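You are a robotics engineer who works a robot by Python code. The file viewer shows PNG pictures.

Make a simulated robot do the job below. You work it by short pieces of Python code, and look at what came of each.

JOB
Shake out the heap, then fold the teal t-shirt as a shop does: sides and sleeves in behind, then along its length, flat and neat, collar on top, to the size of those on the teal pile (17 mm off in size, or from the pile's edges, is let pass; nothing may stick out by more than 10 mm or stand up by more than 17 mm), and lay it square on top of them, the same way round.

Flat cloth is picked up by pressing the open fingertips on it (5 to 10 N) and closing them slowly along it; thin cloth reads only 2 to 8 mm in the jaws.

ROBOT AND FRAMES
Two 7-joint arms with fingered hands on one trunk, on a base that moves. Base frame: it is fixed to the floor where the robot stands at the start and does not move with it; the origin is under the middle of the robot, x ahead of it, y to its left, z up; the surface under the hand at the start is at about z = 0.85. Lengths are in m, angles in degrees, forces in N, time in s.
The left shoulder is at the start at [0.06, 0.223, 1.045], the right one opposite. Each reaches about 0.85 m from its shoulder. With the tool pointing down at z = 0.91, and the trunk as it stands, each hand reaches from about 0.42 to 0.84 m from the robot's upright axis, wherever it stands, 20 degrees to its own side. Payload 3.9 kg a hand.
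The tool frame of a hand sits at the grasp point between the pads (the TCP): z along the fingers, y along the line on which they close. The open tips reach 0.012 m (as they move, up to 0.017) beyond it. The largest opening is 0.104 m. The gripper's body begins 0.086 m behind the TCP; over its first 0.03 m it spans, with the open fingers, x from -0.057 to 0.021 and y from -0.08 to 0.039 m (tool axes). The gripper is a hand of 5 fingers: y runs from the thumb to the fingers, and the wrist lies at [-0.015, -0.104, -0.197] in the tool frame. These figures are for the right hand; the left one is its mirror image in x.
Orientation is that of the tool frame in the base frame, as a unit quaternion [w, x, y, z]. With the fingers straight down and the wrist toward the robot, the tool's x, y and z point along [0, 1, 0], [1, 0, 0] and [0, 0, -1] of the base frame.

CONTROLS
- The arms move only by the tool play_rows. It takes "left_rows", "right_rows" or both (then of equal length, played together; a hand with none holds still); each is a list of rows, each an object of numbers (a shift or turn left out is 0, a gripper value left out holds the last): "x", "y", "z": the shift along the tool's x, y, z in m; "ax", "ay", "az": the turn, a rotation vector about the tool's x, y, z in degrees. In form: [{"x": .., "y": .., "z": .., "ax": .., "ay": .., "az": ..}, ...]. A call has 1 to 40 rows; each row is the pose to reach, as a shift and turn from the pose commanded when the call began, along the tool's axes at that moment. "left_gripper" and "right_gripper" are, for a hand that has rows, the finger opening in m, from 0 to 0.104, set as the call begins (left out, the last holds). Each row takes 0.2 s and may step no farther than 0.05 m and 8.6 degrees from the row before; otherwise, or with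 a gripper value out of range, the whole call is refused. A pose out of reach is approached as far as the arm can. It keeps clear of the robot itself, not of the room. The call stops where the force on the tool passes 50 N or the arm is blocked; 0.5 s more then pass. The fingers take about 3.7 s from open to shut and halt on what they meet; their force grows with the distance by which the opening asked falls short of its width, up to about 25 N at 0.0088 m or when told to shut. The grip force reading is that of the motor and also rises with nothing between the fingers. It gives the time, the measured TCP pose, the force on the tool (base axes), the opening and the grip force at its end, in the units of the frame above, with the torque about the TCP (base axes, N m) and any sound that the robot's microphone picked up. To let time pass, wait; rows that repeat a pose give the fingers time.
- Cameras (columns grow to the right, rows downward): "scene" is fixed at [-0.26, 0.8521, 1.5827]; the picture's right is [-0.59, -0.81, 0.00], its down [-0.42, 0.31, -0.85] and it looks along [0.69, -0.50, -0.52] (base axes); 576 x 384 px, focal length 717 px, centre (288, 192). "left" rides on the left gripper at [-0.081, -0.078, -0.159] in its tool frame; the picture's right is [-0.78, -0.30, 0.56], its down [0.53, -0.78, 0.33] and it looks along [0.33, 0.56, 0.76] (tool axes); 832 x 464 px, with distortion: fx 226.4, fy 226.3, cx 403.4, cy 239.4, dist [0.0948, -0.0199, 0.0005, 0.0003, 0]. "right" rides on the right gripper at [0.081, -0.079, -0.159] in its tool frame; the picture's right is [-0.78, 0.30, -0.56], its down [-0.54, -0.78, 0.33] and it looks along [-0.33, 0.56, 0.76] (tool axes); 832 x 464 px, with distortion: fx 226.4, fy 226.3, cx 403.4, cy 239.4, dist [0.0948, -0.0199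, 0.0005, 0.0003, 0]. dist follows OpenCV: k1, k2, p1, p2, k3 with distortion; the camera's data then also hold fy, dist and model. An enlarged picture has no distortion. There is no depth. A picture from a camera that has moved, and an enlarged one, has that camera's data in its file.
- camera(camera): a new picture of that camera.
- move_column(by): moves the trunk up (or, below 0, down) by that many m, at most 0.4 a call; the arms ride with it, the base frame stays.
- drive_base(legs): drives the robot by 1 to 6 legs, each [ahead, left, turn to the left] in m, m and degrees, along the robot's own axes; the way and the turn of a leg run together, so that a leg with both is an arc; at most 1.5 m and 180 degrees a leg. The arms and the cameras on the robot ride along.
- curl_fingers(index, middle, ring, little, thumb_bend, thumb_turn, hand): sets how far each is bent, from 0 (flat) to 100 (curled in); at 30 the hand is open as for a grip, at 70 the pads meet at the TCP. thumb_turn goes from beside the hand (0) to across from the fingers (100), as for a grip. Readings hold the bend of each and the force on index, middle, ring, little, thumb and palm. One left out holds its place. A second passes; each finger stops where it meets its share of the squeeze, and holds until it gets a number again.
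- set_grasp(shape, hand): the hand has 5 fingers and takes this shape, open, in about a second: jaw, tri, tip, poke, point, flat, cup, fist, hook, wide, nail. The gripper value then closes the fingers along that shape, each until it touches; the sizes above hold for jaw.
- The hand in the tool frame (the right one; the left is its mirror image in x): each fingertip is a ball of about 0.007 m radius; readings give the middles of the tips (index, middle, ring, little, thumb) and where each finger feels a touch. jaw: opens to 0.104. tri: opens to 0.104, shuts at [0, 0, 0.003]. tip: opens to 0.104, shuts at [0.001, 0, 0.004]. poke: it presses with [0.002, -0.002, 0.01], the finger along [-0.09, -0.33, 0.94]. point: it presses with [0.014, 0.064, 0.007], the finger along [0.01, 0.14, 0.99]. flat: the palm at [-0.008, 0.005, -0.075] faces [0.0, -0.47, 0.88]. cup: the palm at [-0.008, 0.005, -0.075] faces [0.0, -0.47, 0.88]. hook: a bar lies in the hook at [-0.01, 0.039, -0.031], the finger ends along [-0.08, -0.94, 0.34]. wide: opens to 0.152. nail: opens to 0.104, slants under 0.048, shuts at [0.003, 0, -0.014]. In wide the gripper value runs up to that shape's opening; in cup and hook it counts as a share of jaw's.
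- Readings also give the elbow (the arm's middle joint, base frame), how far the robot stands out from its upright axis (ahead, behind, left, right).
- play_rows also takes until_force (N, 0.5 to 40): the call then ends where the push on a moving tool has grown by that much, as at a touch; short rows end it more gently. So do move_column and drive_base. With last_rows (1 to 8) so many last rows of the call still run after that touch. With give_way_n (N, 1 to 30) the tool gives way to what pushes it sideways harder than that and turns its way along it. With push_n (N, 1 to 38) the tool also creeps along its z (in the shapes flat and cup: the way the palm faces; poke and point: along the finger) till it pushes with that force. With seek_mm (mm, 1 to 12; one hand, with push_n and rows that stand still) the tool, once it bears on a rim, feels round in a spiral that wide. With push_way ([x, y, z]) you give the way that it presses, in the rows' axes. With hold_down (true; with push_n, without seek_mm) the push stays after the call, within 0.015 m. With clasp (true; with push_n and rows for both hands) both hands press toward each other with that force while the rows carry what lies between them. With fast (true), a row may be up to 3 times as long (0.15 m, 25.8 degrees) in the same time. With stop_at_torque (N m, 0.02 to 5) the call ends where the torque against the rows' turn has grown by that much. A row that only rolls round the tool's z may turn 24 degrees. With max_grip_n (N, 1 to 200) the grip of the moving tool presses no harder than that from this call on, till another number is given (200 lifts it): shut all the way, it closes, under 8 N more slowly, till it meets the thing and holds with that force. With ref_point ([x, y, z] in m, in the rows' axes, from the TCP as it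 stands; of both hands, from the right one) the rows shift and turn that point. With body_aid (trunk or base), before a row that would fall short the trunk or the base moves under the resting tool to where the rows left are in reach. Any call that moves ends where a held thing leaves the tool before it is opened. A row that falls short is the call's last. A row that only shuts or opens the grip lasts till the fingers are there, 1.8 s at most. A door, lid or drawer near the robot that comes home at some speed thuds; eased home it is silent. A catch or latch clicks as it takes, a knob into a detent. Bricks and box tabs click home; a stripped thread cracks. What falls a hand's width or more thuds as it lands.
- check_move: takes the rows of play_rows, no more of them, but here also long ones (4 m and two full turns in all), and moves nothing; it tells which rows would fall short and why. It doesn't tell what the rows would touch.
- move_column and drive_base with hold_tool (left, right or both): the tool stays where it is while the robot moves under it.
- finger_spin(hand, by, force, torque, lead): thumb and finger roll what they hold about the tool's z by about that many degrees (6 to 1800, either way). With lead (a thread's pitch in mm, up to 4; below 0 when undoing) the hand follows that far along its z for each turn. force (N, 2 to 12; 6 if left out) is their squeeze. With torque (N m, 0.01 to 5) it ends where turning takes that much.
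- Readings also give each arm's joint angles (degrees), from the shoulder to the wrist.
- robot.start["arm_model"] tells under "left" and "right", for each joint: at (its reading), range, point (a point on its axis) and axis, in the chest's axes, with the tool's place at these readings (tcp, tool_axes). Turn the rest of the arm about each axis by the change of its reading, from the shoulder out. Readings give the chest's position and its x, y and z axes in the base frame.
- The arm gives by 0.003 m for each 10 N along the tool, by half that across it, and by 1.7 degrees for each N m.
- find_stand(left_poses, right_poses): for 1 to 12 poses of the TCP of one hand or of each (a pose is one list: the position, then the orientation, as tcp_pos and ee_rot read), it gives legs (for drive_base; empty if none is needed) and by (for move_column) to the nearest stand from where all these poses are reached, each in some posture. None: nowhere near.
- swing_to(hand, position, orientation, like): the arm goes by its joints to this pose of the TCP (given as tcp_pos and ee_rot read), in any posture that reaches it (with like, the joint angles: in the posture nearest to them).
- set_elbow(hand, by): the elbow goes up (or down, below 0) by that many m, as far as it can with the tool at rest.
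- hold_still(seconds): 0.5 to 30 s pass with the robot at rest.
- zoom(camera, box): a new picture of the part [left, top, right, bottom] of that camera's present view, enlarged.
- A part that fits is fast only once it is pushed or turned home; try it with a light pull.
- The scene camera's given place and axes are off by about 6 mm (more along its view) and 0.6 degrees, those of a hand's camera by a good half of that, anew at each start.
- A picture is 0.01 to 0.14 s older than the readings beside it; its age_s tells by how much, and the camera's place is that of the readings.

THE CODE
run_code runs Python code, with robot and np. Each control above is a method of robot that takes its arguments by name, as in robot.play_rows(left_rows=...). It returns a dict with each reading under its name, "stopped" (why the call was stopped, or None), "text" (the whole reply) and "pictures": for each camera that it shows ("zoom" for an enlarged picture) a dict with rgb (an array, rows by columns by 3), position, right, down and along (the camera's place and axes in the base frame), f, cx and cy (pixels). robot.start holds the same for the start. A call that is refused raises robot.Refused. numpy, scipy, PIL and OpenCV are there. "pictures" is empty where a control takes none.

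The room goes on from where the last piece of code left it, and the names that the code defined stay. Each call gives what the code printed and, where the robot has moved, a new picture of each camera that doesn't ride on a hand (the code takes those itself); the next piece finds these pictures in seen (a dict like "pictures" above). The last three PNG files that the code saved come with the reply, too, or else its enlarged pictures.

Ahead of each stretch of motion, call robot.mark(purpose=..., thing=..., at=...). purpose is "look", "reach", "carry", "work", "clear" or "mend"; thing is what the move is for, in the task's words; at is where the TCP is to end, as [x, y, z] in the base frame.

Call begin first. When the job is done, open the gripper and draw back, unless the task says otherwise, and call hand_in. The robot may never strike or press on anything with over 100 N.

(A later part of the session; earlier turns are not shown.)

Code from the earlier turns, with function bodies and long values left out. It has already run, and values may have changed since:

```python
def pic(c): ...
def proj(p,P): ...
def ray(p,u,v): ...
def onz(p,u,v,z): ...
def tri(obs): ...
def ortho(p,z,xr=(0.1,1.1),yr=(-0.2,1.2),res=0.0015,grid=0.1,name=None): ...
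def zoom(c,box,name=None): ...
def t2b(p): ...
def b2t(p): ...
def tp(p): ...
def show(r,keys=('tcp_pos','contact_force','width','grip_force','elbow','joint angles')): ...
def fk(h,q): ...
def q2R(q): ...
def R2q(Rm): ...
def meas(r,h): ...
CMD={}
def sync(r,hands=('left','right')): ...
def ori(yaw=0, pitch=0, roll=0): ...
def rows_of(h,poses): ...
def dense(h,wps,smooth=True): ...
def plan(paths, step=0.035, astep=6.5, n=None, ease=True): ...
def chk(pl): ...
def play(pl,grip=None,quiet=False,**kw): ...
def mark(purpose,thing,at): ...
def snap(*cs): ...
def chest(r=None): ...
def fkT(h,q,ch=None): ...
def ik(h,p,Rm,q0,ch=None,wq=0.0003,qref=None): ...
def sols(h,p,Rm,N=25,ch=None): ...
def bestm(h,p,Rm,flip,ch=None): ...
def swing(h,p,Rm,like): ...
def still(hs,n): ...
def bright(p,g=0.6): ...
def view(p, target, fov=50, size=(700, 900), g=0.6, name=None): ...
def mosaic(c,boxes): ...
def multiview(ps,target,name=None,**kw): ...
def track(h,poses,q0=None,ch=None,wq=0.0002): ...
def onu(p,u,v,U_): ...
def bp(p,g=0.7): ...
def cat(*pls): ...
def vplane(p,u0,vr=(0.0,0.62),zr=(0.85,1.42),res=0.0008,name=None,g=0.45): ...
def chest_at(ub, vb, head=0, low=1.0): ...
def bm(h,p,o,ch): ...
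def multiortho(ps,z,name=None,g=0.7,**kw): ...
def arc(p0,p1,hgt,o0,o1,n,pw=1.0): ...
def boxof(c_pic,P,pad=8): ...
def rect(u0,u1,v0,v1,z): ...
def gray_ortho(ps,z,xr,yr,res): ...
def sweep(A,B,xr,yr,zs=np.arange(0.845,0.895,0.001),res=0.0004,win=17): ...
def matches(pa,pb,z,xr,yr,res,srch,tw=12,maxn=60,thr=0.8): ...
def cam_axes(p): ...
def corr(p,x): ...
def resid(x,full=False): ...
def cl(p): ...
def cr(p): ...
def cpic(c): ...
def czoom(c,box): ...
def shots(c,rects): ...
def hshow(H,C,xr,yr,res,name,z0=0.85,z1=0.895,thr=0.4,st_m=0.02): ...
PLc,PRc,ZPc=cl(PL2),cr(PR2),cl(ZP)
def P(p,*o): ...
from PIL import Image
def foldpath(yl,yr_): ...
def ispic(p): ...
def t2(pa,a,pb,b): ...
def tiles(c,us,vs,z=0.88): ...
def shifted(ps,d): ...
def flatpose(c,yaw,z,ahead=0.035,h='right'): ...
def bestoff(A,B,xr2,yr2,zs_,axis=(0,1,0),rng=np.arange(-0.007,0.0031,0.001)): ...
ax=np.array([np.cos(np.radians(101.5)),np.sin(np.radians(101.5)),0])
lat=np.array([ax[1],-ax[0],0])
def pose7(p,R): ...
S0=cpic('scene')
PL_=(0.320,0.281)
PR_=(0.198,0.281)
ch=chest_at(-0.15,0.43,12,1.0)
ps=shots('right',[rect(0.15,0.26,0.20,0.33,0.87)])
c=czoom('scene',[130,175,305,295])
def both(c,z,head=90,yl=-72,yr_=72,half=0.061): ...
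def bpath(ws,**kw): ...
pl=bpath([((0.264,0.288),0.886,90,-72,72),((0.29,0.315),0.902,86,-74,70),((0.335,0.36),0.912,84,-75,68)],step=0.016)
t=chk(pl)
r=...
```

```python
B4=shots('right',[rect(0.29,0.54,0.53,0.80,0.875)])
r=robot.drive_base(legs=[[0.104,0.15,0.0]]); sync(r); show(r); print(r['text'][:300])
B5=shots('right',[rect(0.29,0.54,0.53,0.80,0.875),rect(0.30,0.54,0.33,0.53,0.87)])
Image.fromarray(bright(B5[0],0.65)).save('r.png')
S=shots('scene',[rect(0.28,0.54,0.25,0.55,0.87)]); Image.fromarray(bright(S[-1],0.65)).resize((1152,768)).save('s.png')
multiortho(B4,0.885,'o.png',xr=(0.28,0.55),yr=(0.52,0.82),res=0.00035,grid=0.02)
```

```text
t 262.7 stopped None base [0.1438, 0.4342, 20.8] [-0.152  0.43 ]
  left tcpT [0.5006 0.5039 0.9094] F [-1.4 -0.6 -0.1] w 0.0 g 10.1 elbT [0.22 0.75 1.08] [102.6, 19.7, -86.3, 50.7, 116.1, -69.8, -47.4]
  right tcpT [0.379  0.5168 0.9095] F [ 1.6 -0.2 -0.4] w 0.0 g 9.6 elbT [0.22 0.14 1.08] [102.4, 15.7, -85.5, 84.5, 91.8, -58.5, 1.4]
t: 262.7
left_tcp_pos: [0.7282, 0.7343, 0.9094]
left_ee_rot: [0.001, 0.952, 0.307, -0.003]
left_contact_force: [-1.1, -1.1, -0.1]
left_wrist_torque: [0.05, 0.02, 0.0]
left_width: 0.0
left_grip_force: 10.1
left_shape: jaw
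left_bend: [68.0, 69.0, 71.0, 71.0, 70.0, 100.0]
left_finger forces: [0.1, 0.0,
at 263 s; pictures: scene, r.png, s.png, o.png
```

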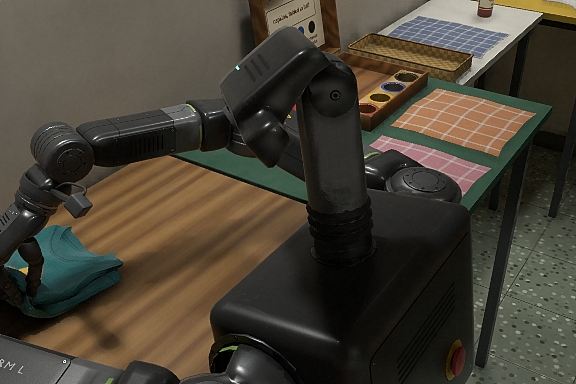

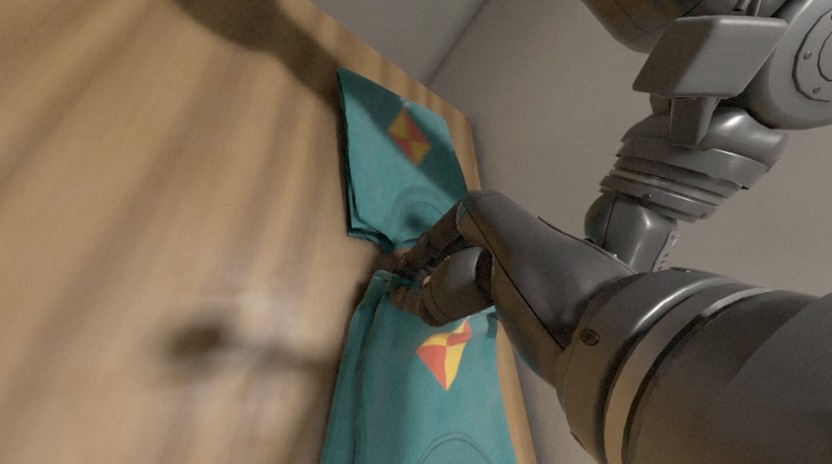

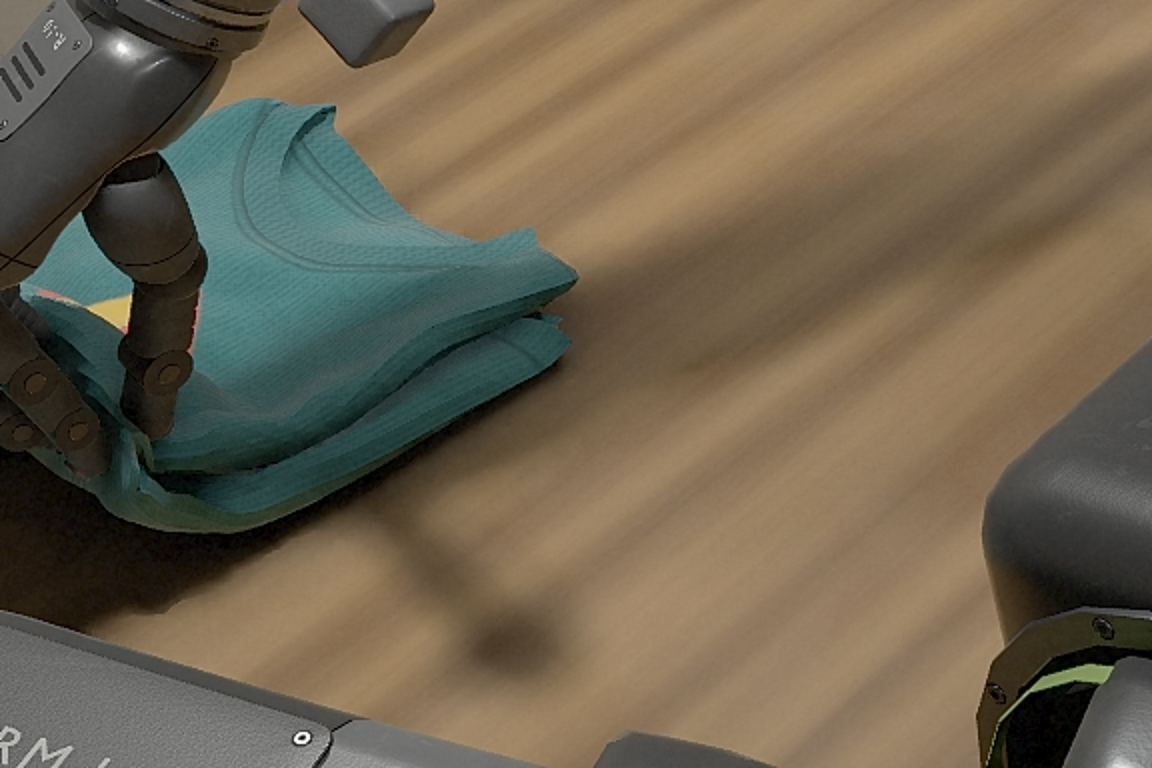

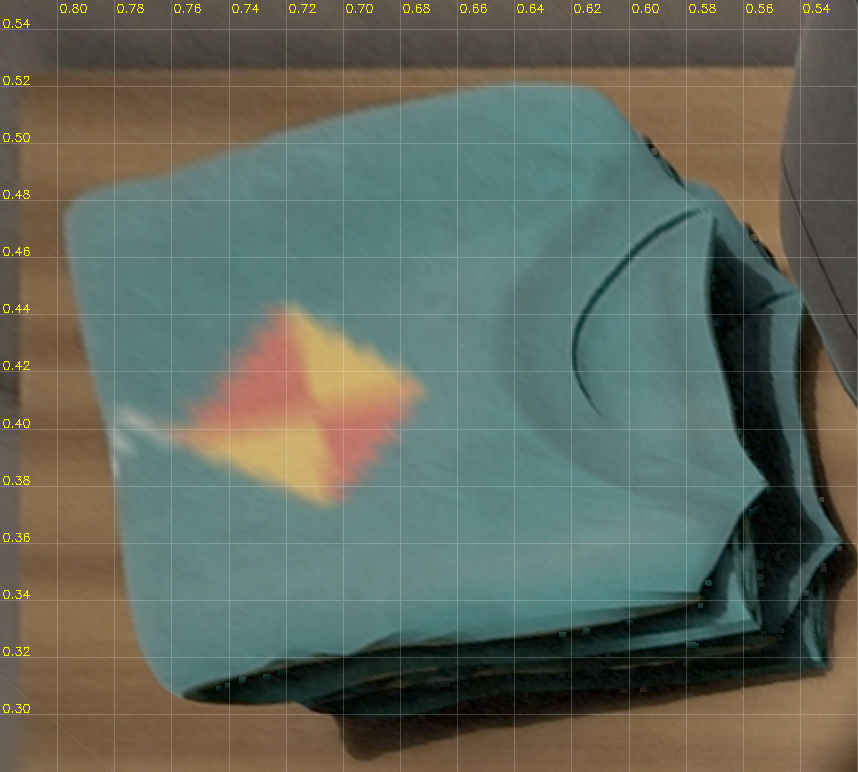

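```python
multiortho(B5[:2],0.885,'o.png',xr=(0.28,0.55),yr=(0.52,0.82),res=0.00035,grid=0.02)
multiortho([B5[0],B5[2]],0.872,'o2.png',xr=(0.28,0.55),yr=(0.28,0.58),res=0.00035,grid=0.02)
print(B5[0]['position'])
```

```text
[0.271  0.4696 1.0676]
at 263 s; pictures: o.png, o2.png
```

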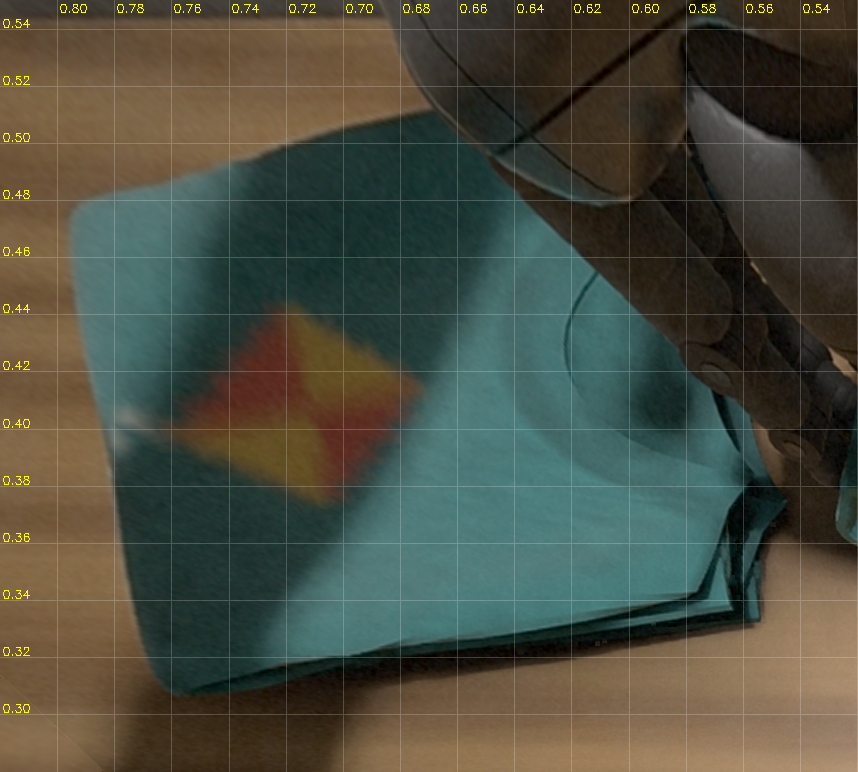

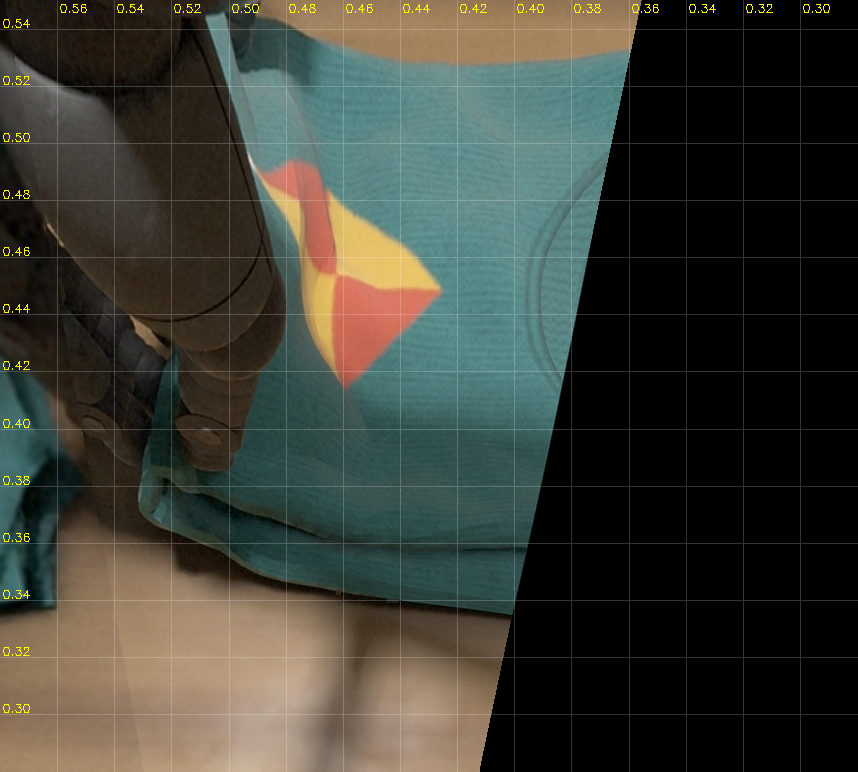

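```python
pl=bpath([((0.440,0.520),0.928,90,-72,72)],step=0.01)
t=chk(pl); print(t[:100])
if t.startswith('every row'):
    r=play(pl)
    r=robot.drive_base(legs=[[0.0,0.0,11.5]]); sync(r); show(r); print(r['left_fingertips'],r['right_fingertips'])
    B6=shots('right',[rect(0.29,0.54,0.45,0.80,0.885)])
    Image.fromarray(bright(B6[0],0.65)).save('r.png')
    S=shots('scene',[rect(0.30,0.54,0.38,0.62,0.87)]); Image.fromarray(bright(S[-1],0.65)).resize((1152,768)).save('s.png')
    multiortho(B6,0.885,'o.png',xr=(0.28,0.55),yr=(0.46,0.82),res=0.0004,grid=0.02)
```

```text
every row is in reach
left fingertips at the last pose, as now bent (base frame): [[0.723, 0.738, 0.
t 264.2 stopped None base [0.1438, 0.4342, 20.8] [-0.152  0.43 ]
  left tcpT [0.5008 0.5198 0.9278] F [-1.7 -0.9 -0.1] w 0.0 g 9.8 elbT [0.21 0.76 1.09] [104.3, 22.2, -86.0, 53.0, 115.2, -70.2, -44.1]
  right tcpT [0.3788 0.52   0.9279] F [ 2.3  0.4 -0.7] w 0.0 g 9.8 elbT [0.23 0.15 1.08] [103.0, 14.5, -83.1, 81.7, 95.6, -61.3, -4.7]
t 265.5 stopped None base [0.1439, 0.4357, 31.9] [-0.152  0.431]
  left tcpT [0.4701 0.6479 0.9275] F [-1.2 -1.   0.3] w 0.0 g 9.8 elbT [0.14 0.83 1.09] [104.3, 22.1, -86.0, 52.9, 115.3, -70.2, -44.1]
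  right tcpT [0.3511 0.6239 0.9276] F [ 1.7  0.9 -0.6] w 0.0 g 9.6 elbT [0.28 0.23 1.08] [103.2, 14.3, -83.2, 81.5, 95.4, -61.5, -4.6]
[[-0.0067, 0.0085, 0.0033], [0.0114, 0.0066, 0.0046], [0.0275, 0.001, -0.0004], [0.043, 0.0034, -0.0116], [-0.0007, -0.0104, 0.0035]] [[0.0055, 0.0004, 0.0038], [-0.0098, 0.0022, 0.0049], [-0.0282, 0.0028, 0.0009], [-0.0438, 0.0009, -0.012], [-0.0012, -0.0198, 0.0043]]
at 266 s; pictures: scene, r.png, s.png, o.png
```

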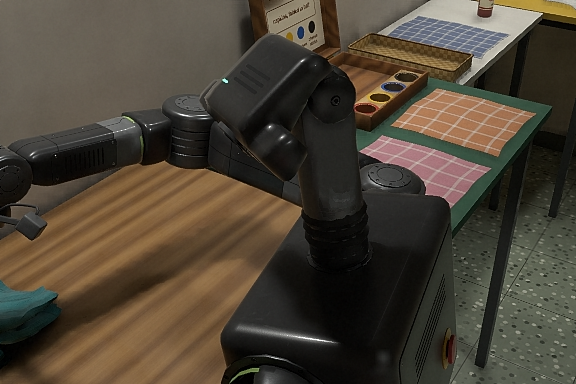

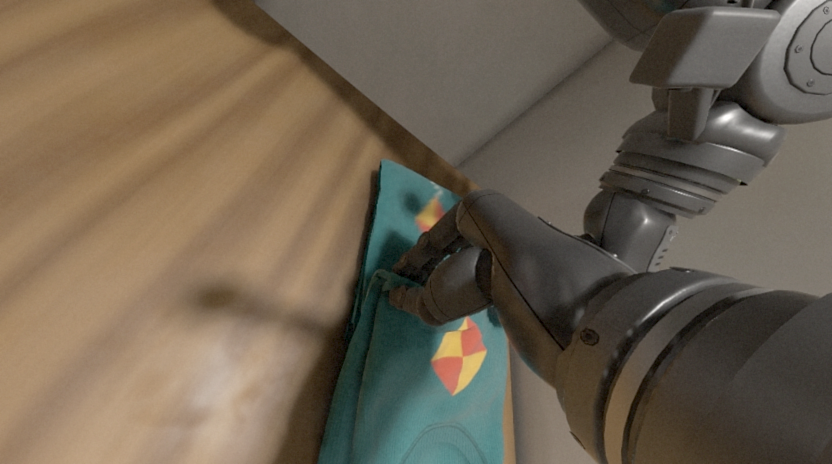

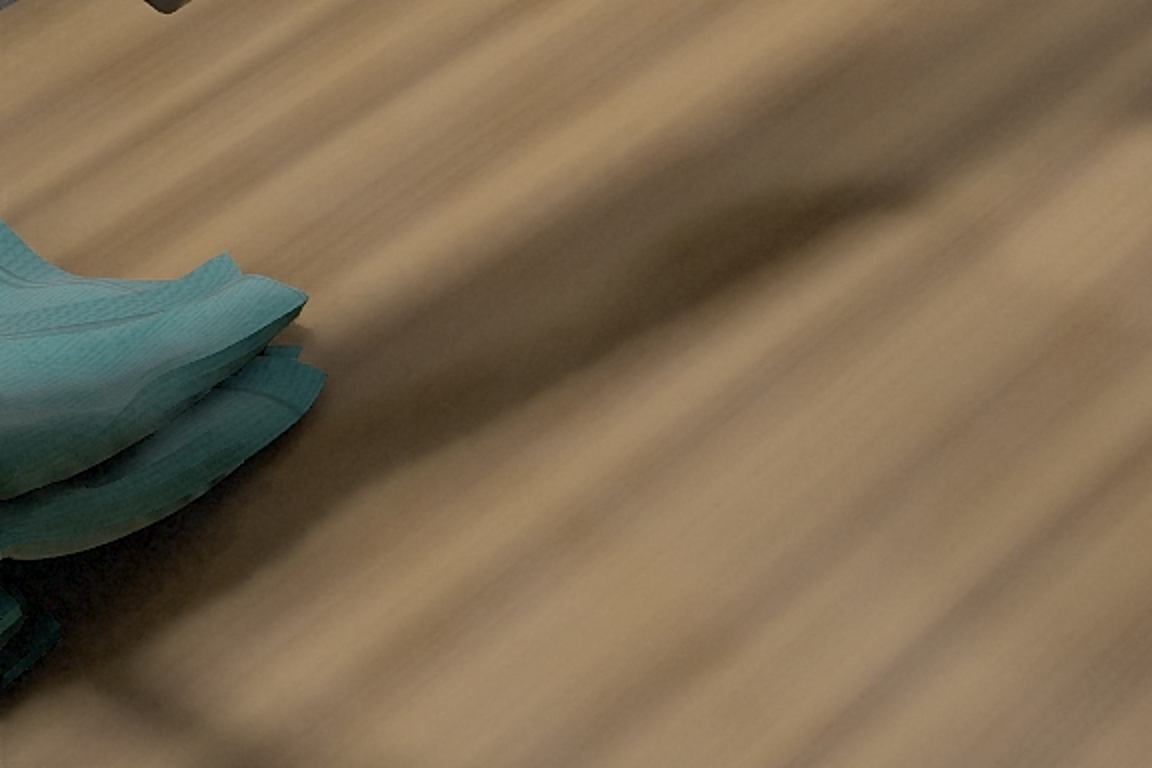

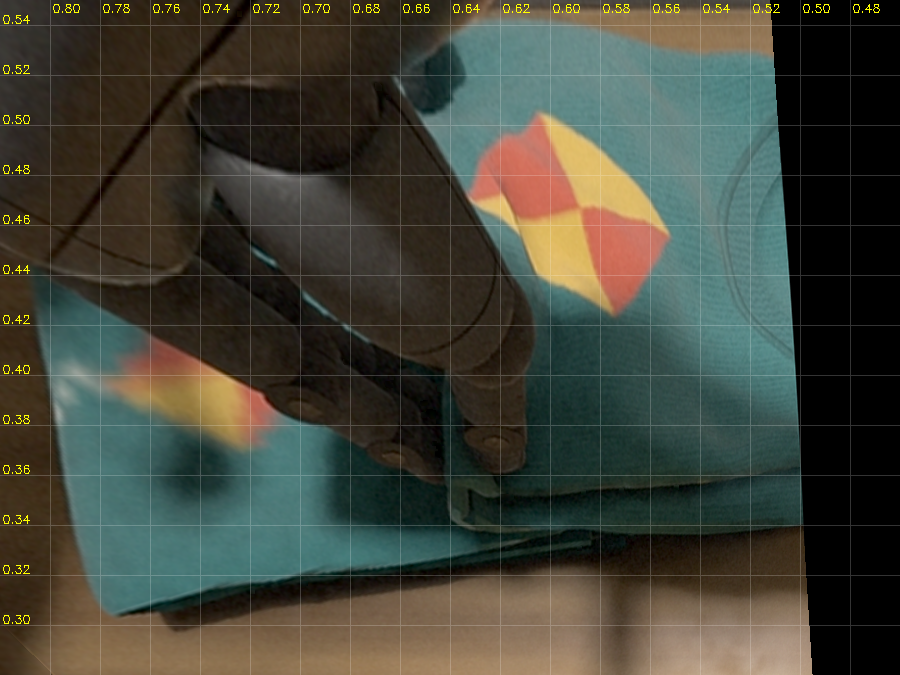

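```python
multiortho([B5[0]],0.851,'o.png',xr=(0.0,0.65),yr=(0.5,1.0),res=0.0007,grid=0.05)
multiortho([B6[0]],0.851,'o2.png',xr=(0.0,0.65),yr=(0.5,1.0),res=0.0007,grid=0.05)
Lc=cpic('left'); Image.fromarray(bright(Lc,0.6)).save('l.png')
print(B6[0]['position'],Lc['position'])
```

```text
[0.2592 0.5508 1.0861] [0.361  0.6768 1.0889]
at 266 s; pictures: o.png, o2.png, l.png
```

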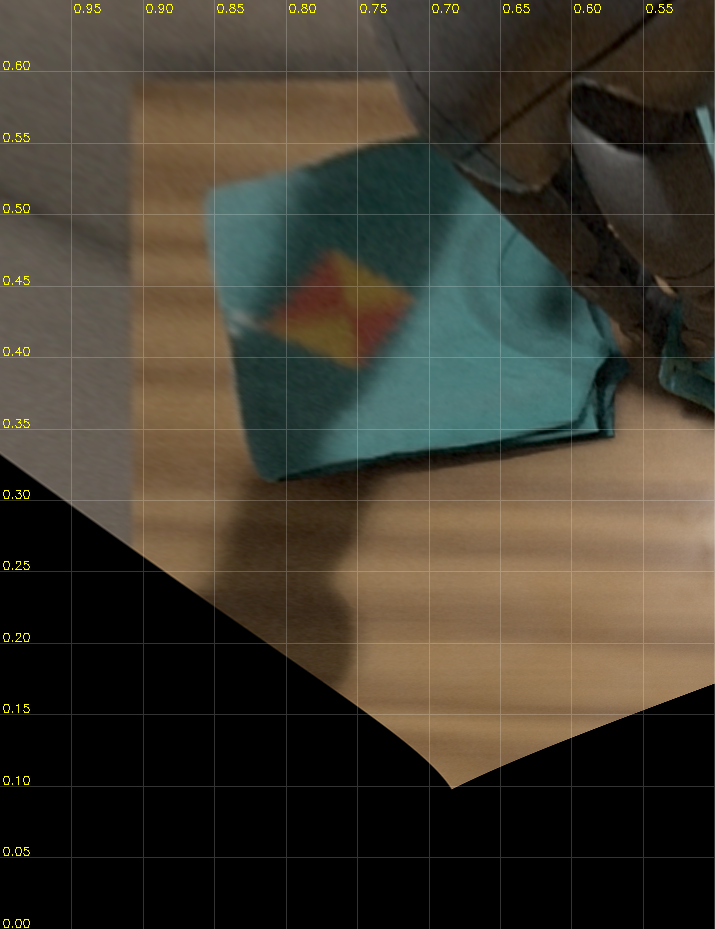

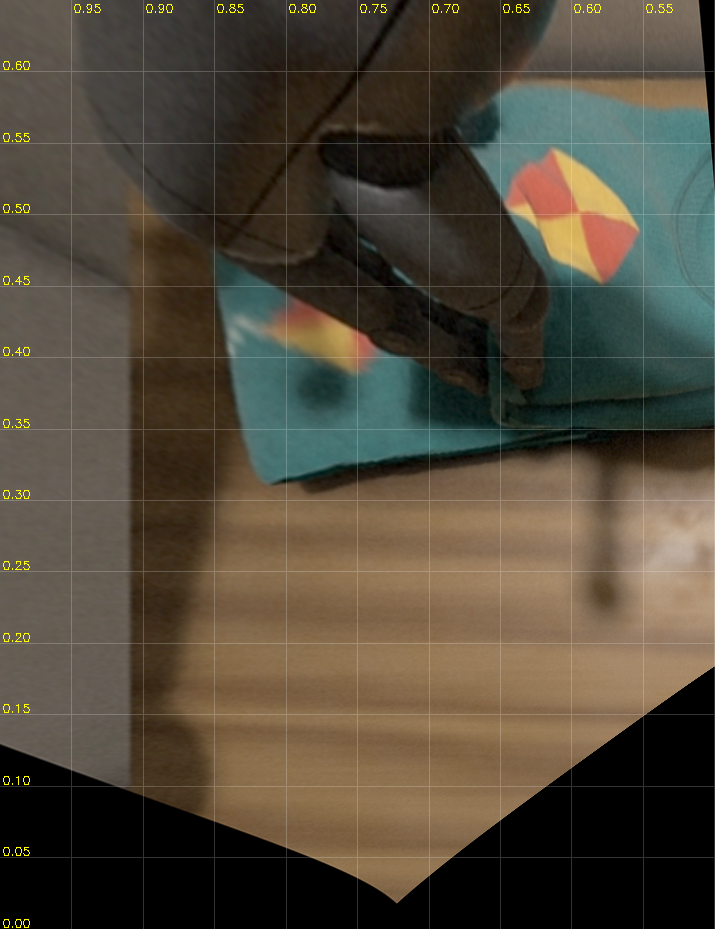

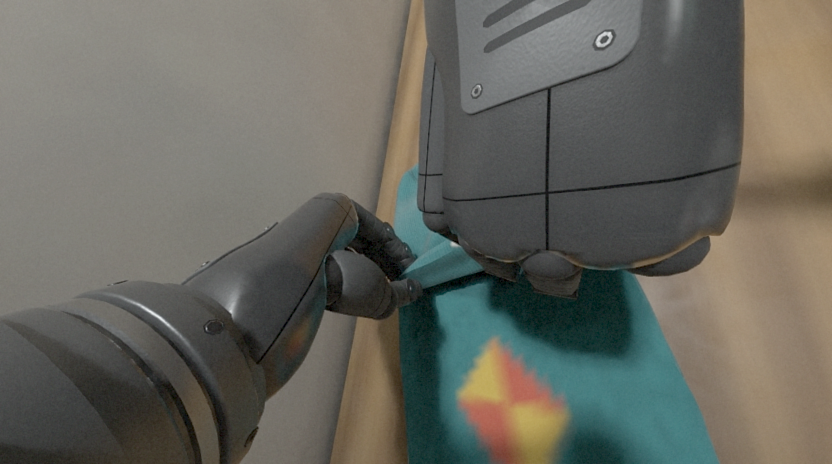

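```python
L6=shots('left',[rect(0.30,0.53,0.64,0.76,0.885)])
multiortho(L6,0.885,'o.png',xr=(0.28,0.55),yr=(0.52,0.82),res=0.00035,grid=0.02)
z_=czoom('right',[330,145,430,345]); Image.fromarray(bright(z_,0.5)).save('r.png')
c=czoom('scene',[0,270,100,384]); Image.fromarray(bright(c,0.5)).save('s.png')
```

```text
at 266 s; pictures: o.png, r.png, s.png
```

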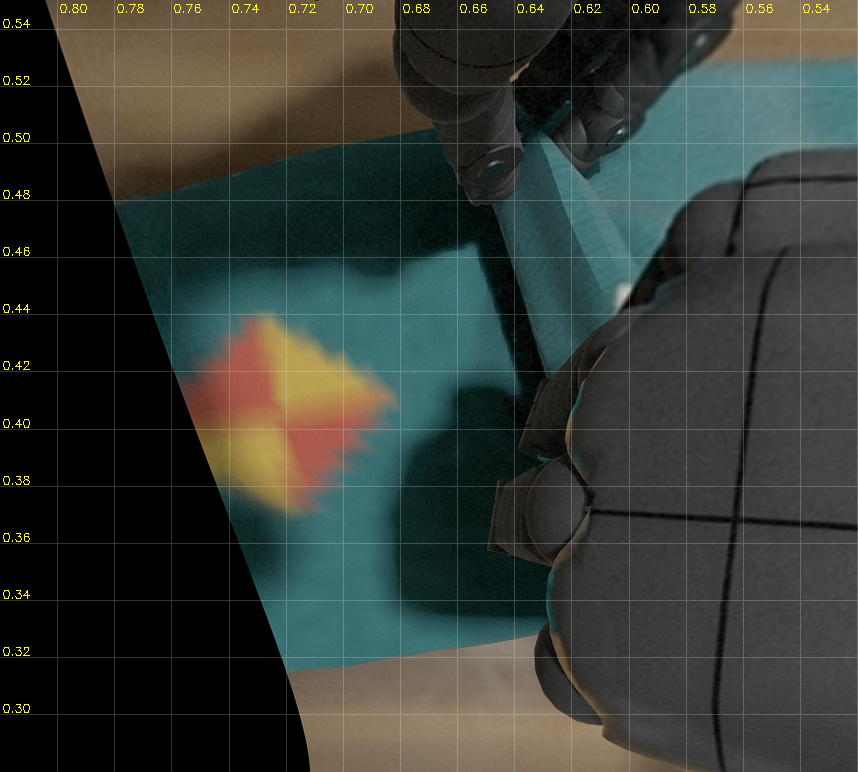

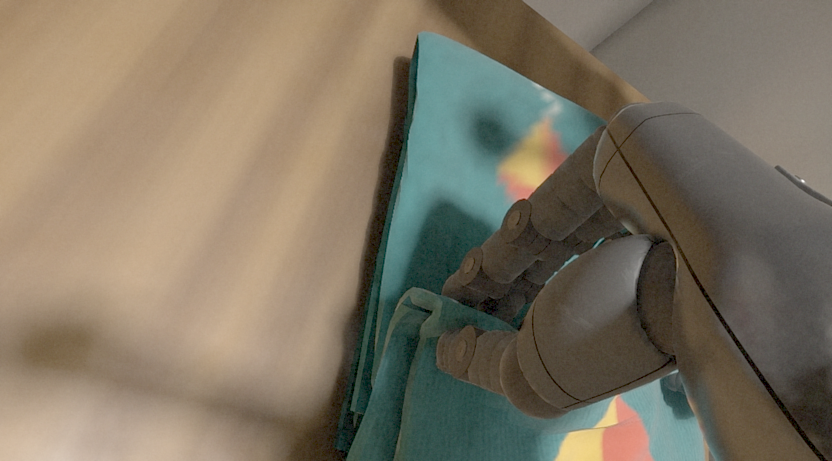

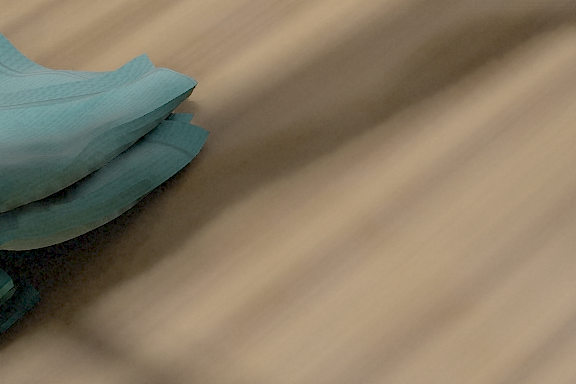

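```python
S1=cpic('scene')
def crop(p,b,k=14): return np.array(Image.fromarray(bright(p,0.45)[b[1]:b[3],b[0]:b[2]]).resize(((b[2]-b[0])*k,(b[3]-b[1])*k),Image.BICUBIC))
b=(0,325,30,380)
Image.fromarray(np.hstack([crop(S0,b),crop(S1,b)])).save('s.png')
for P_ in [(0.344,0.5725,0.885),(0.341,0.588,0.885),(0.344,0.5725,0.853),(0.341,0.588,0.853)]: print(P_,np.round(proj(S1,np.array(P_)),1))
z2=czoom('right',[325,290,375,370]); Image.fromarray(bright(z2,0.4)).save('r.png')
multiortho([B6[0],z_,z2],0.862,'o.png',g=0.4,xr=(0.29,0.39),yr=(0.54,0.82),res=0.00025,grid=0.02)
```

```text
(0.344, 0.5725, 0.885) [  1.1 348.4]
(0.341, 0.588, 0.885) [ -7. 356.]
(0.344, 0.5725, 0.853) [  5.9 365.3]
(0.341, 0.588, 0.853) [ -2. 373.]
at 266 s; pictures: s.png, r.png, o.png
```

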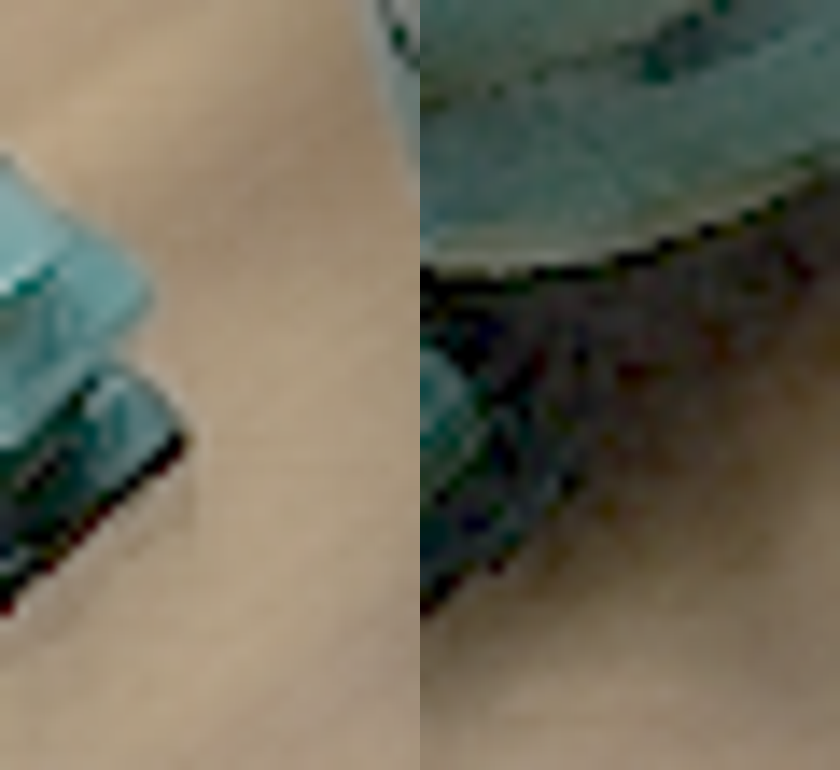

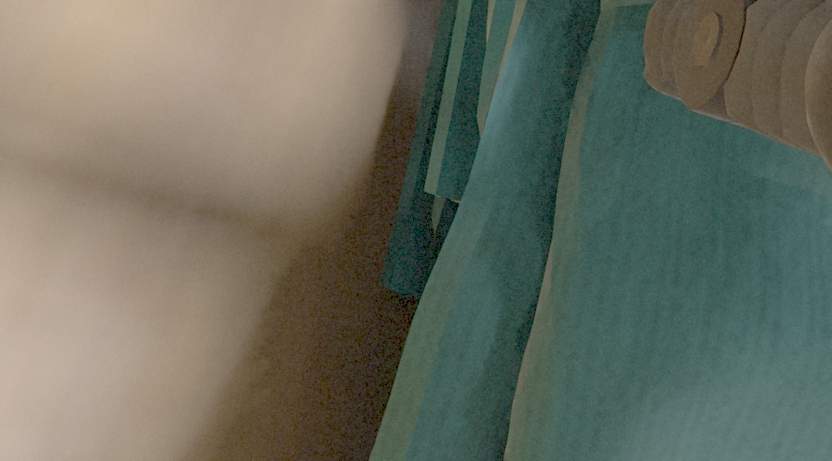

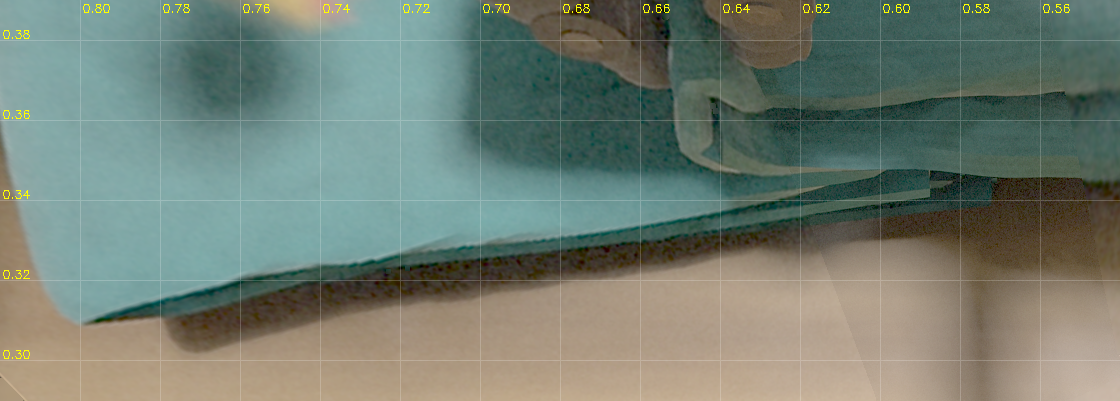

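```python
N0=np.array([0.432,0.580,0.0])
def onax(s,l=0.002): return tuple((N0+s*ax+l*lat)[:2])
def ppath(ws,**kw): return bpath([(onax(s,l),z,101.5,-60.5,83.5) for s,l,z in ws],**kw)
mark('carry','teal t-shirt',(*onax(0.195),0.905))
pl=ppath([(0.060,-0.003,0.972),(0.075,0.002,1.004),(0.098,0.003,1.010)],step=0.016)
t=chk(pl); print(t[:100])
if t.startswith('every row'):
    r=play(pl); print(r['left_fingertips'],r['right_fingertips'])
    B7=shots('right',[rect(0.29,0.54,0.50,0.82,0.885)]); L7=shots('left',[rect(0.30,0.53,0.62,0.80,0.885)])
    Image.fromarray(bright(B7[-1],0.6)).save('r.png')
    multiortho(L7,0.885,'o.png',xr=(0.28,0.55),yr=(0.52,0.82),res=0.00035,grid=0.02)
    c=czoom('scene',[0,240,120,384]); Image.fromarray(bright(c,0.5)).save('s.png')
```

```text
every row is in reach
left fingertips at the last pose, as now bent (base frame): [[0.641, 0.887, 1.
t 267.7 stopped None base [0.1439, 0.4357, 32.0] [-0.152  0.431]
  left tcpT [0.4751 0.6901 1.0102] F [-1.6 -1.3 -0.2] w 0.0 g 10.0 elbT [0.14 0.81 1.13] [110.9, 18.4, -81.5, 37.4, 116.1, -83.0, -50.4]
  right tcpT [0.3555 0.6655 1.0102] F [ 2.3  1.  -0.5] w 0.0 g 9.7 elbT [0.26 0.28 1.13] [110.7, 4.6, -79.1, 66.6, 101.1, -68.8, -8.2]
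[[-0.0067, 0.0085, 0.0033], [0.0114, 0.0066, 0.0046], [0.0275, 0.001, -0.0004], [0.043, 0.0034, -0.0116], [-0.0007, -0.0104, 0.0035]] [[0.0055, 0.0004, 0.0038], [-0.012, 0.0023, 0.0042], [-0.0282, 0.0028, 0.0009], [-0.0438, 0.0009, -0.012], [-0.0012, -0.0198, 0.0043]]
at 268 s; pictures: scene, r.png, o.png, s.png
```

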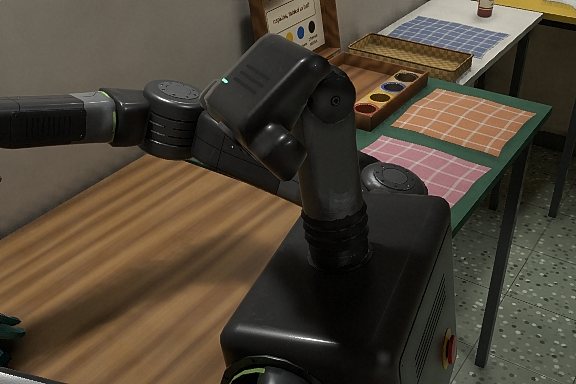

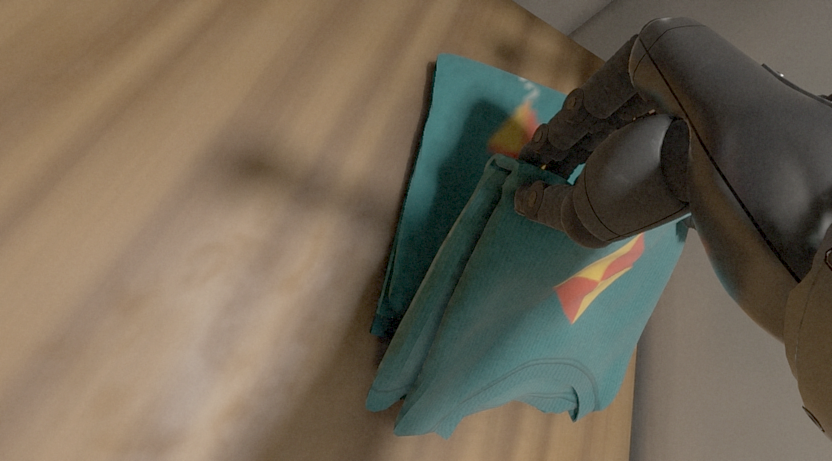

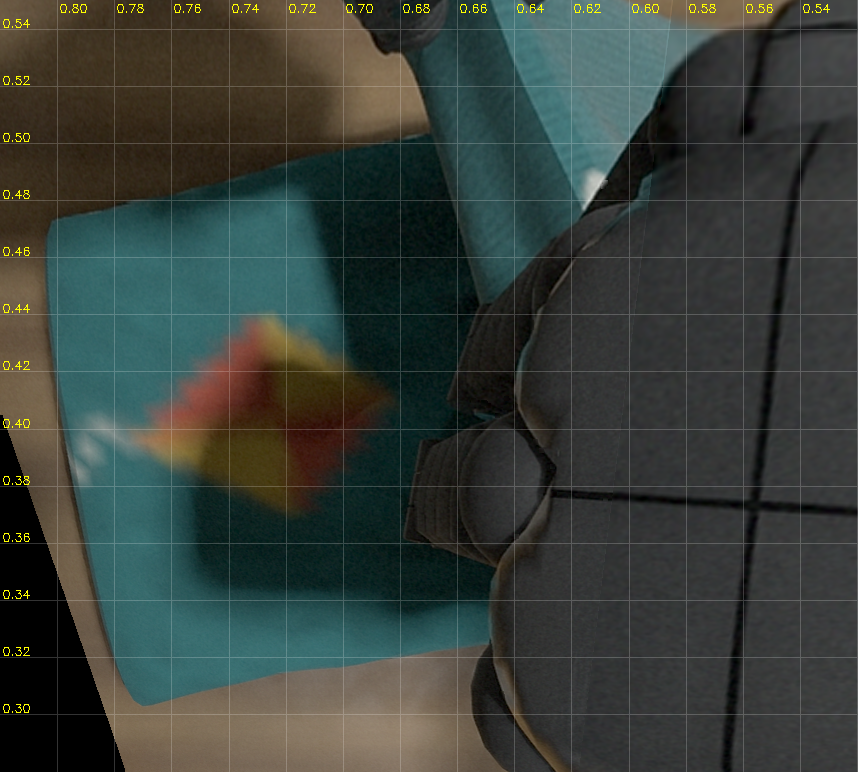

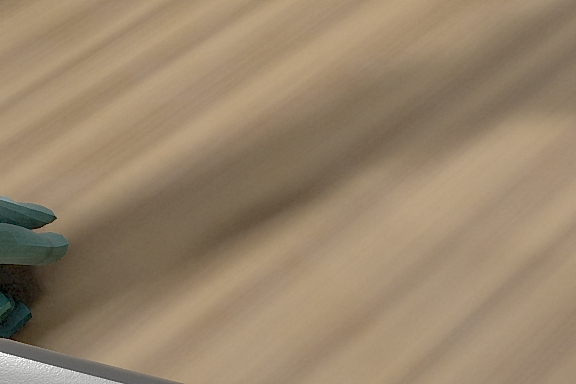

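```python
def pax(p):
    d=np.array(p)-N0; return np.array([d@ax,d@lat,p[2]]).round(4)
zb=B7[-1]
for nm,px,sp in [('hem near',(368,409),(68,244)),('shoulder near',(395,434),(56,218))]:
    p=tri([(zb,*px),(c,*sp)]); p=p[0] if isinstance(p,tuple) else p; print(nm,np.round(p,3),pax(p))
for nm,px in [('hem near',(368,409)),('shoulder near',(395,434)),('neck A',(447,438)),('neck B',(578,420)),('far shoulder',(612,405)),('low pile corner',(371,333))]:
    print(nm,[pax(onz(zb,*px,z)) for z in (0.853,0.89,0.90,0.91)])
print(zb['position'])
```

```text
hem near [0.348 0.534 0.882] [-0.0282 -0.0912  0.8823]
shoulder near [0.368 0.525 0.884] [-0.0411 -0.0735  0.8841]
hem near [array([-0.0319, -0.0805,  0.853 ]), array([-0.0229, -0.0901,  0.89  ]), array([-0.0204, -0.0927,  0.9   ]), array([-0.018 , -0.0953,  0.91  ])]
shoulder near [array([-0.0469, -0.0604,  0.853 ]), array([-0.0361, -0.0724,  0.89  ]), array([-0.0331, -0.0756,  0.9   ]), array([-0.0302, -0.0788,  0.91  ])]
neck A [array([-0.0532, -0.0238,  0.853 ]), array([-0.0417, -0.04  ,  0.89  ]), array([-0.0386, -0.0444,  0.9   ]), array([-0.0354, -0.0488,  0.91  ])]
neck B [array([-0.0551,  0.0913,  0.853 ]), array([-0.0433,  0.0616,  0.89  ]), array([-0.0401,  0.0535,  0.9   ]), array([-0.037 ,  0.0455,  0.91  ])]
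far shoulder [array([-0.0484,  0.1297,  0.853 ]), array([-0.0374,  0.0954,  0.89  ]), array([-0.0345,  0.0862,  0.9   ]), array([-0.0315,  0.0769,  0.91  ])]
low pile corner [array([ 0.0103, -0.088 ,  0.853 ]), array([ 0.0144, -0.0967,  0.89  ]), array([ 0.0155, -0.099 ,  0.9   ]), array([ 0.0166, -0.1014,  0.91  ])]
[0.2638 0.592  1.1687]
at 268 s; pictures: none, as the robot has not moved
```

```python
pl=ppath([(0.132,0.003,1.000),(0.158,0.003,0.970),(0.177,0.003,0.937),(0.186,0.003,0.914)],step=0.016)
t=chk(pl); print(t[:100])
if t.startswith('every row'):
    r=play(pl); print(r['left_fingertips'],r['right_fingertips'])
    B8=shots('right',[rect(0.29,0.54,0.55,0.82,0.895)]); L8=shots('left',[rect(0.30,0.53,0.55,0.83,0.895)])
    Image.fromarray(bright(B8[-1],0.6)).save('r.png'); Image.fromarray(bright(L8[-1],0.6)).save('l.png')
    c=czoom('scene',[0,280,100,384]); Image.fromarray(bright(c,0.5)).save('s.png')
```

```text
every row is in reach
left fingertips at the last pose, as now bent (base frame): [[0.594, 0.962, 0.
t 270.9 stopped None base [0.144, 0.4357, 32.0] [-0.151  0.431]
  left tcpT [0.457  0.7757 0.9151] F [-1.5 -1.7  1.5] w 0.0 g 9.7 elbT [0.12 0.86 1.07] [101.8, 29.5, -81.9, 43.2, 116.4, -78.8, -59.8]
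  right tcpT [0.3377 0.7518 0.9154] F [2.2 1.1 1.1] w 0.0 g 9.8 elbT [0.25 0.36 1.09] [104.3, -8.8, -86.8, 55.4, 97.9, -58.3, -8.6]
[[-0.0067, 0.0085, 0.0033], [0.0114, 0.0066, 0.0046], [0.0275, 0.001, -0.0004], [0.043, 0.0034, -0.0116], [-0.0007, -0.0104, 0.0035]] [[0.0055, 0.0004, 0.0038], [-0.012, 0.0023, 0.0042], [-0.0282, 0.0028, 0.0009], [-0.0438, 0.0009, -0.012], [-0.0012, -0.0198, 0.0043]]
at 271 s; pictures: scene, r.png, l.png, s.png
```

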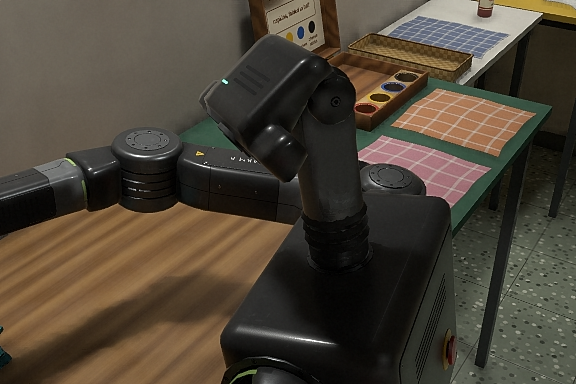

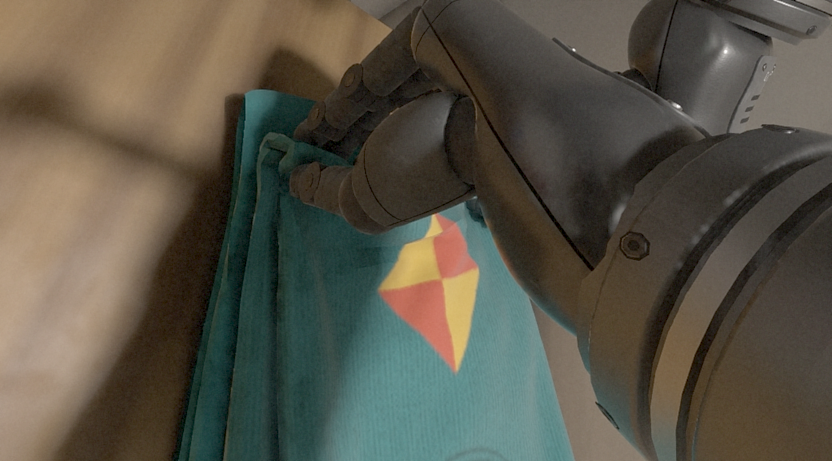

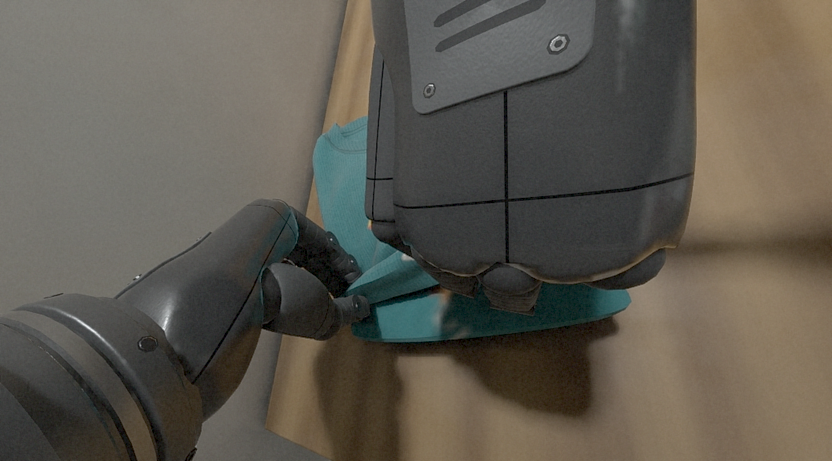

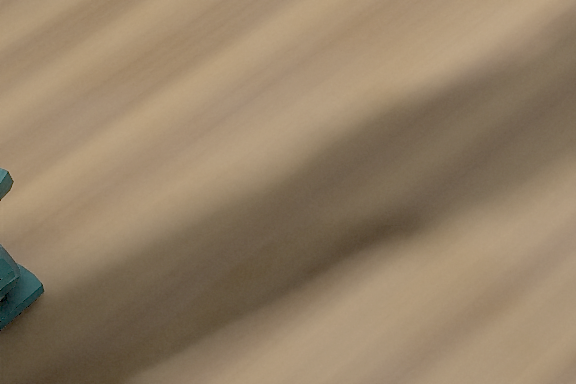

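```python
Mx=np.array([lat,ax,[0,0,1.0]])
NB=np.array([0.435,0.5645,0.0])   # neck line of the pile as it first lay
def inpile(ps):
    out=[]
    for p in ps:
        q=dict(p); q['position']=Mx@(np.array(p['position'])-NB)
        for k in ('right','down','along'): q[k]=Mx@np.array(p[k])
        out.append(q)
    return out
def pview(ps,z,name,g=0.6): return multiortho(inpile(ps),z,name,g=g,xr=(-0.125,0.125),yr=(-0.04,0.27),res=0.00035,grid=0.02)
pview(B8,0.905,'o.png'); pview(L8,0.905,'o2.png'); pview([PLc],0.885,'o3.png')
print(inpile(B8)[0]['position'],inpile(L8)[0]['position'],[Mx@(CMD[h][0]-NB) for h in CMD])
```

```text
[-0.1625  0.1494  1.0734] [-0.0375  0.2524  1.0759] [array([0.0642, 0.2018, 0.914 ]), array([-0.0578,  0.2018,  0.914 ])]
at 271 s; pictures: o.png, o2.png, o3.png
```

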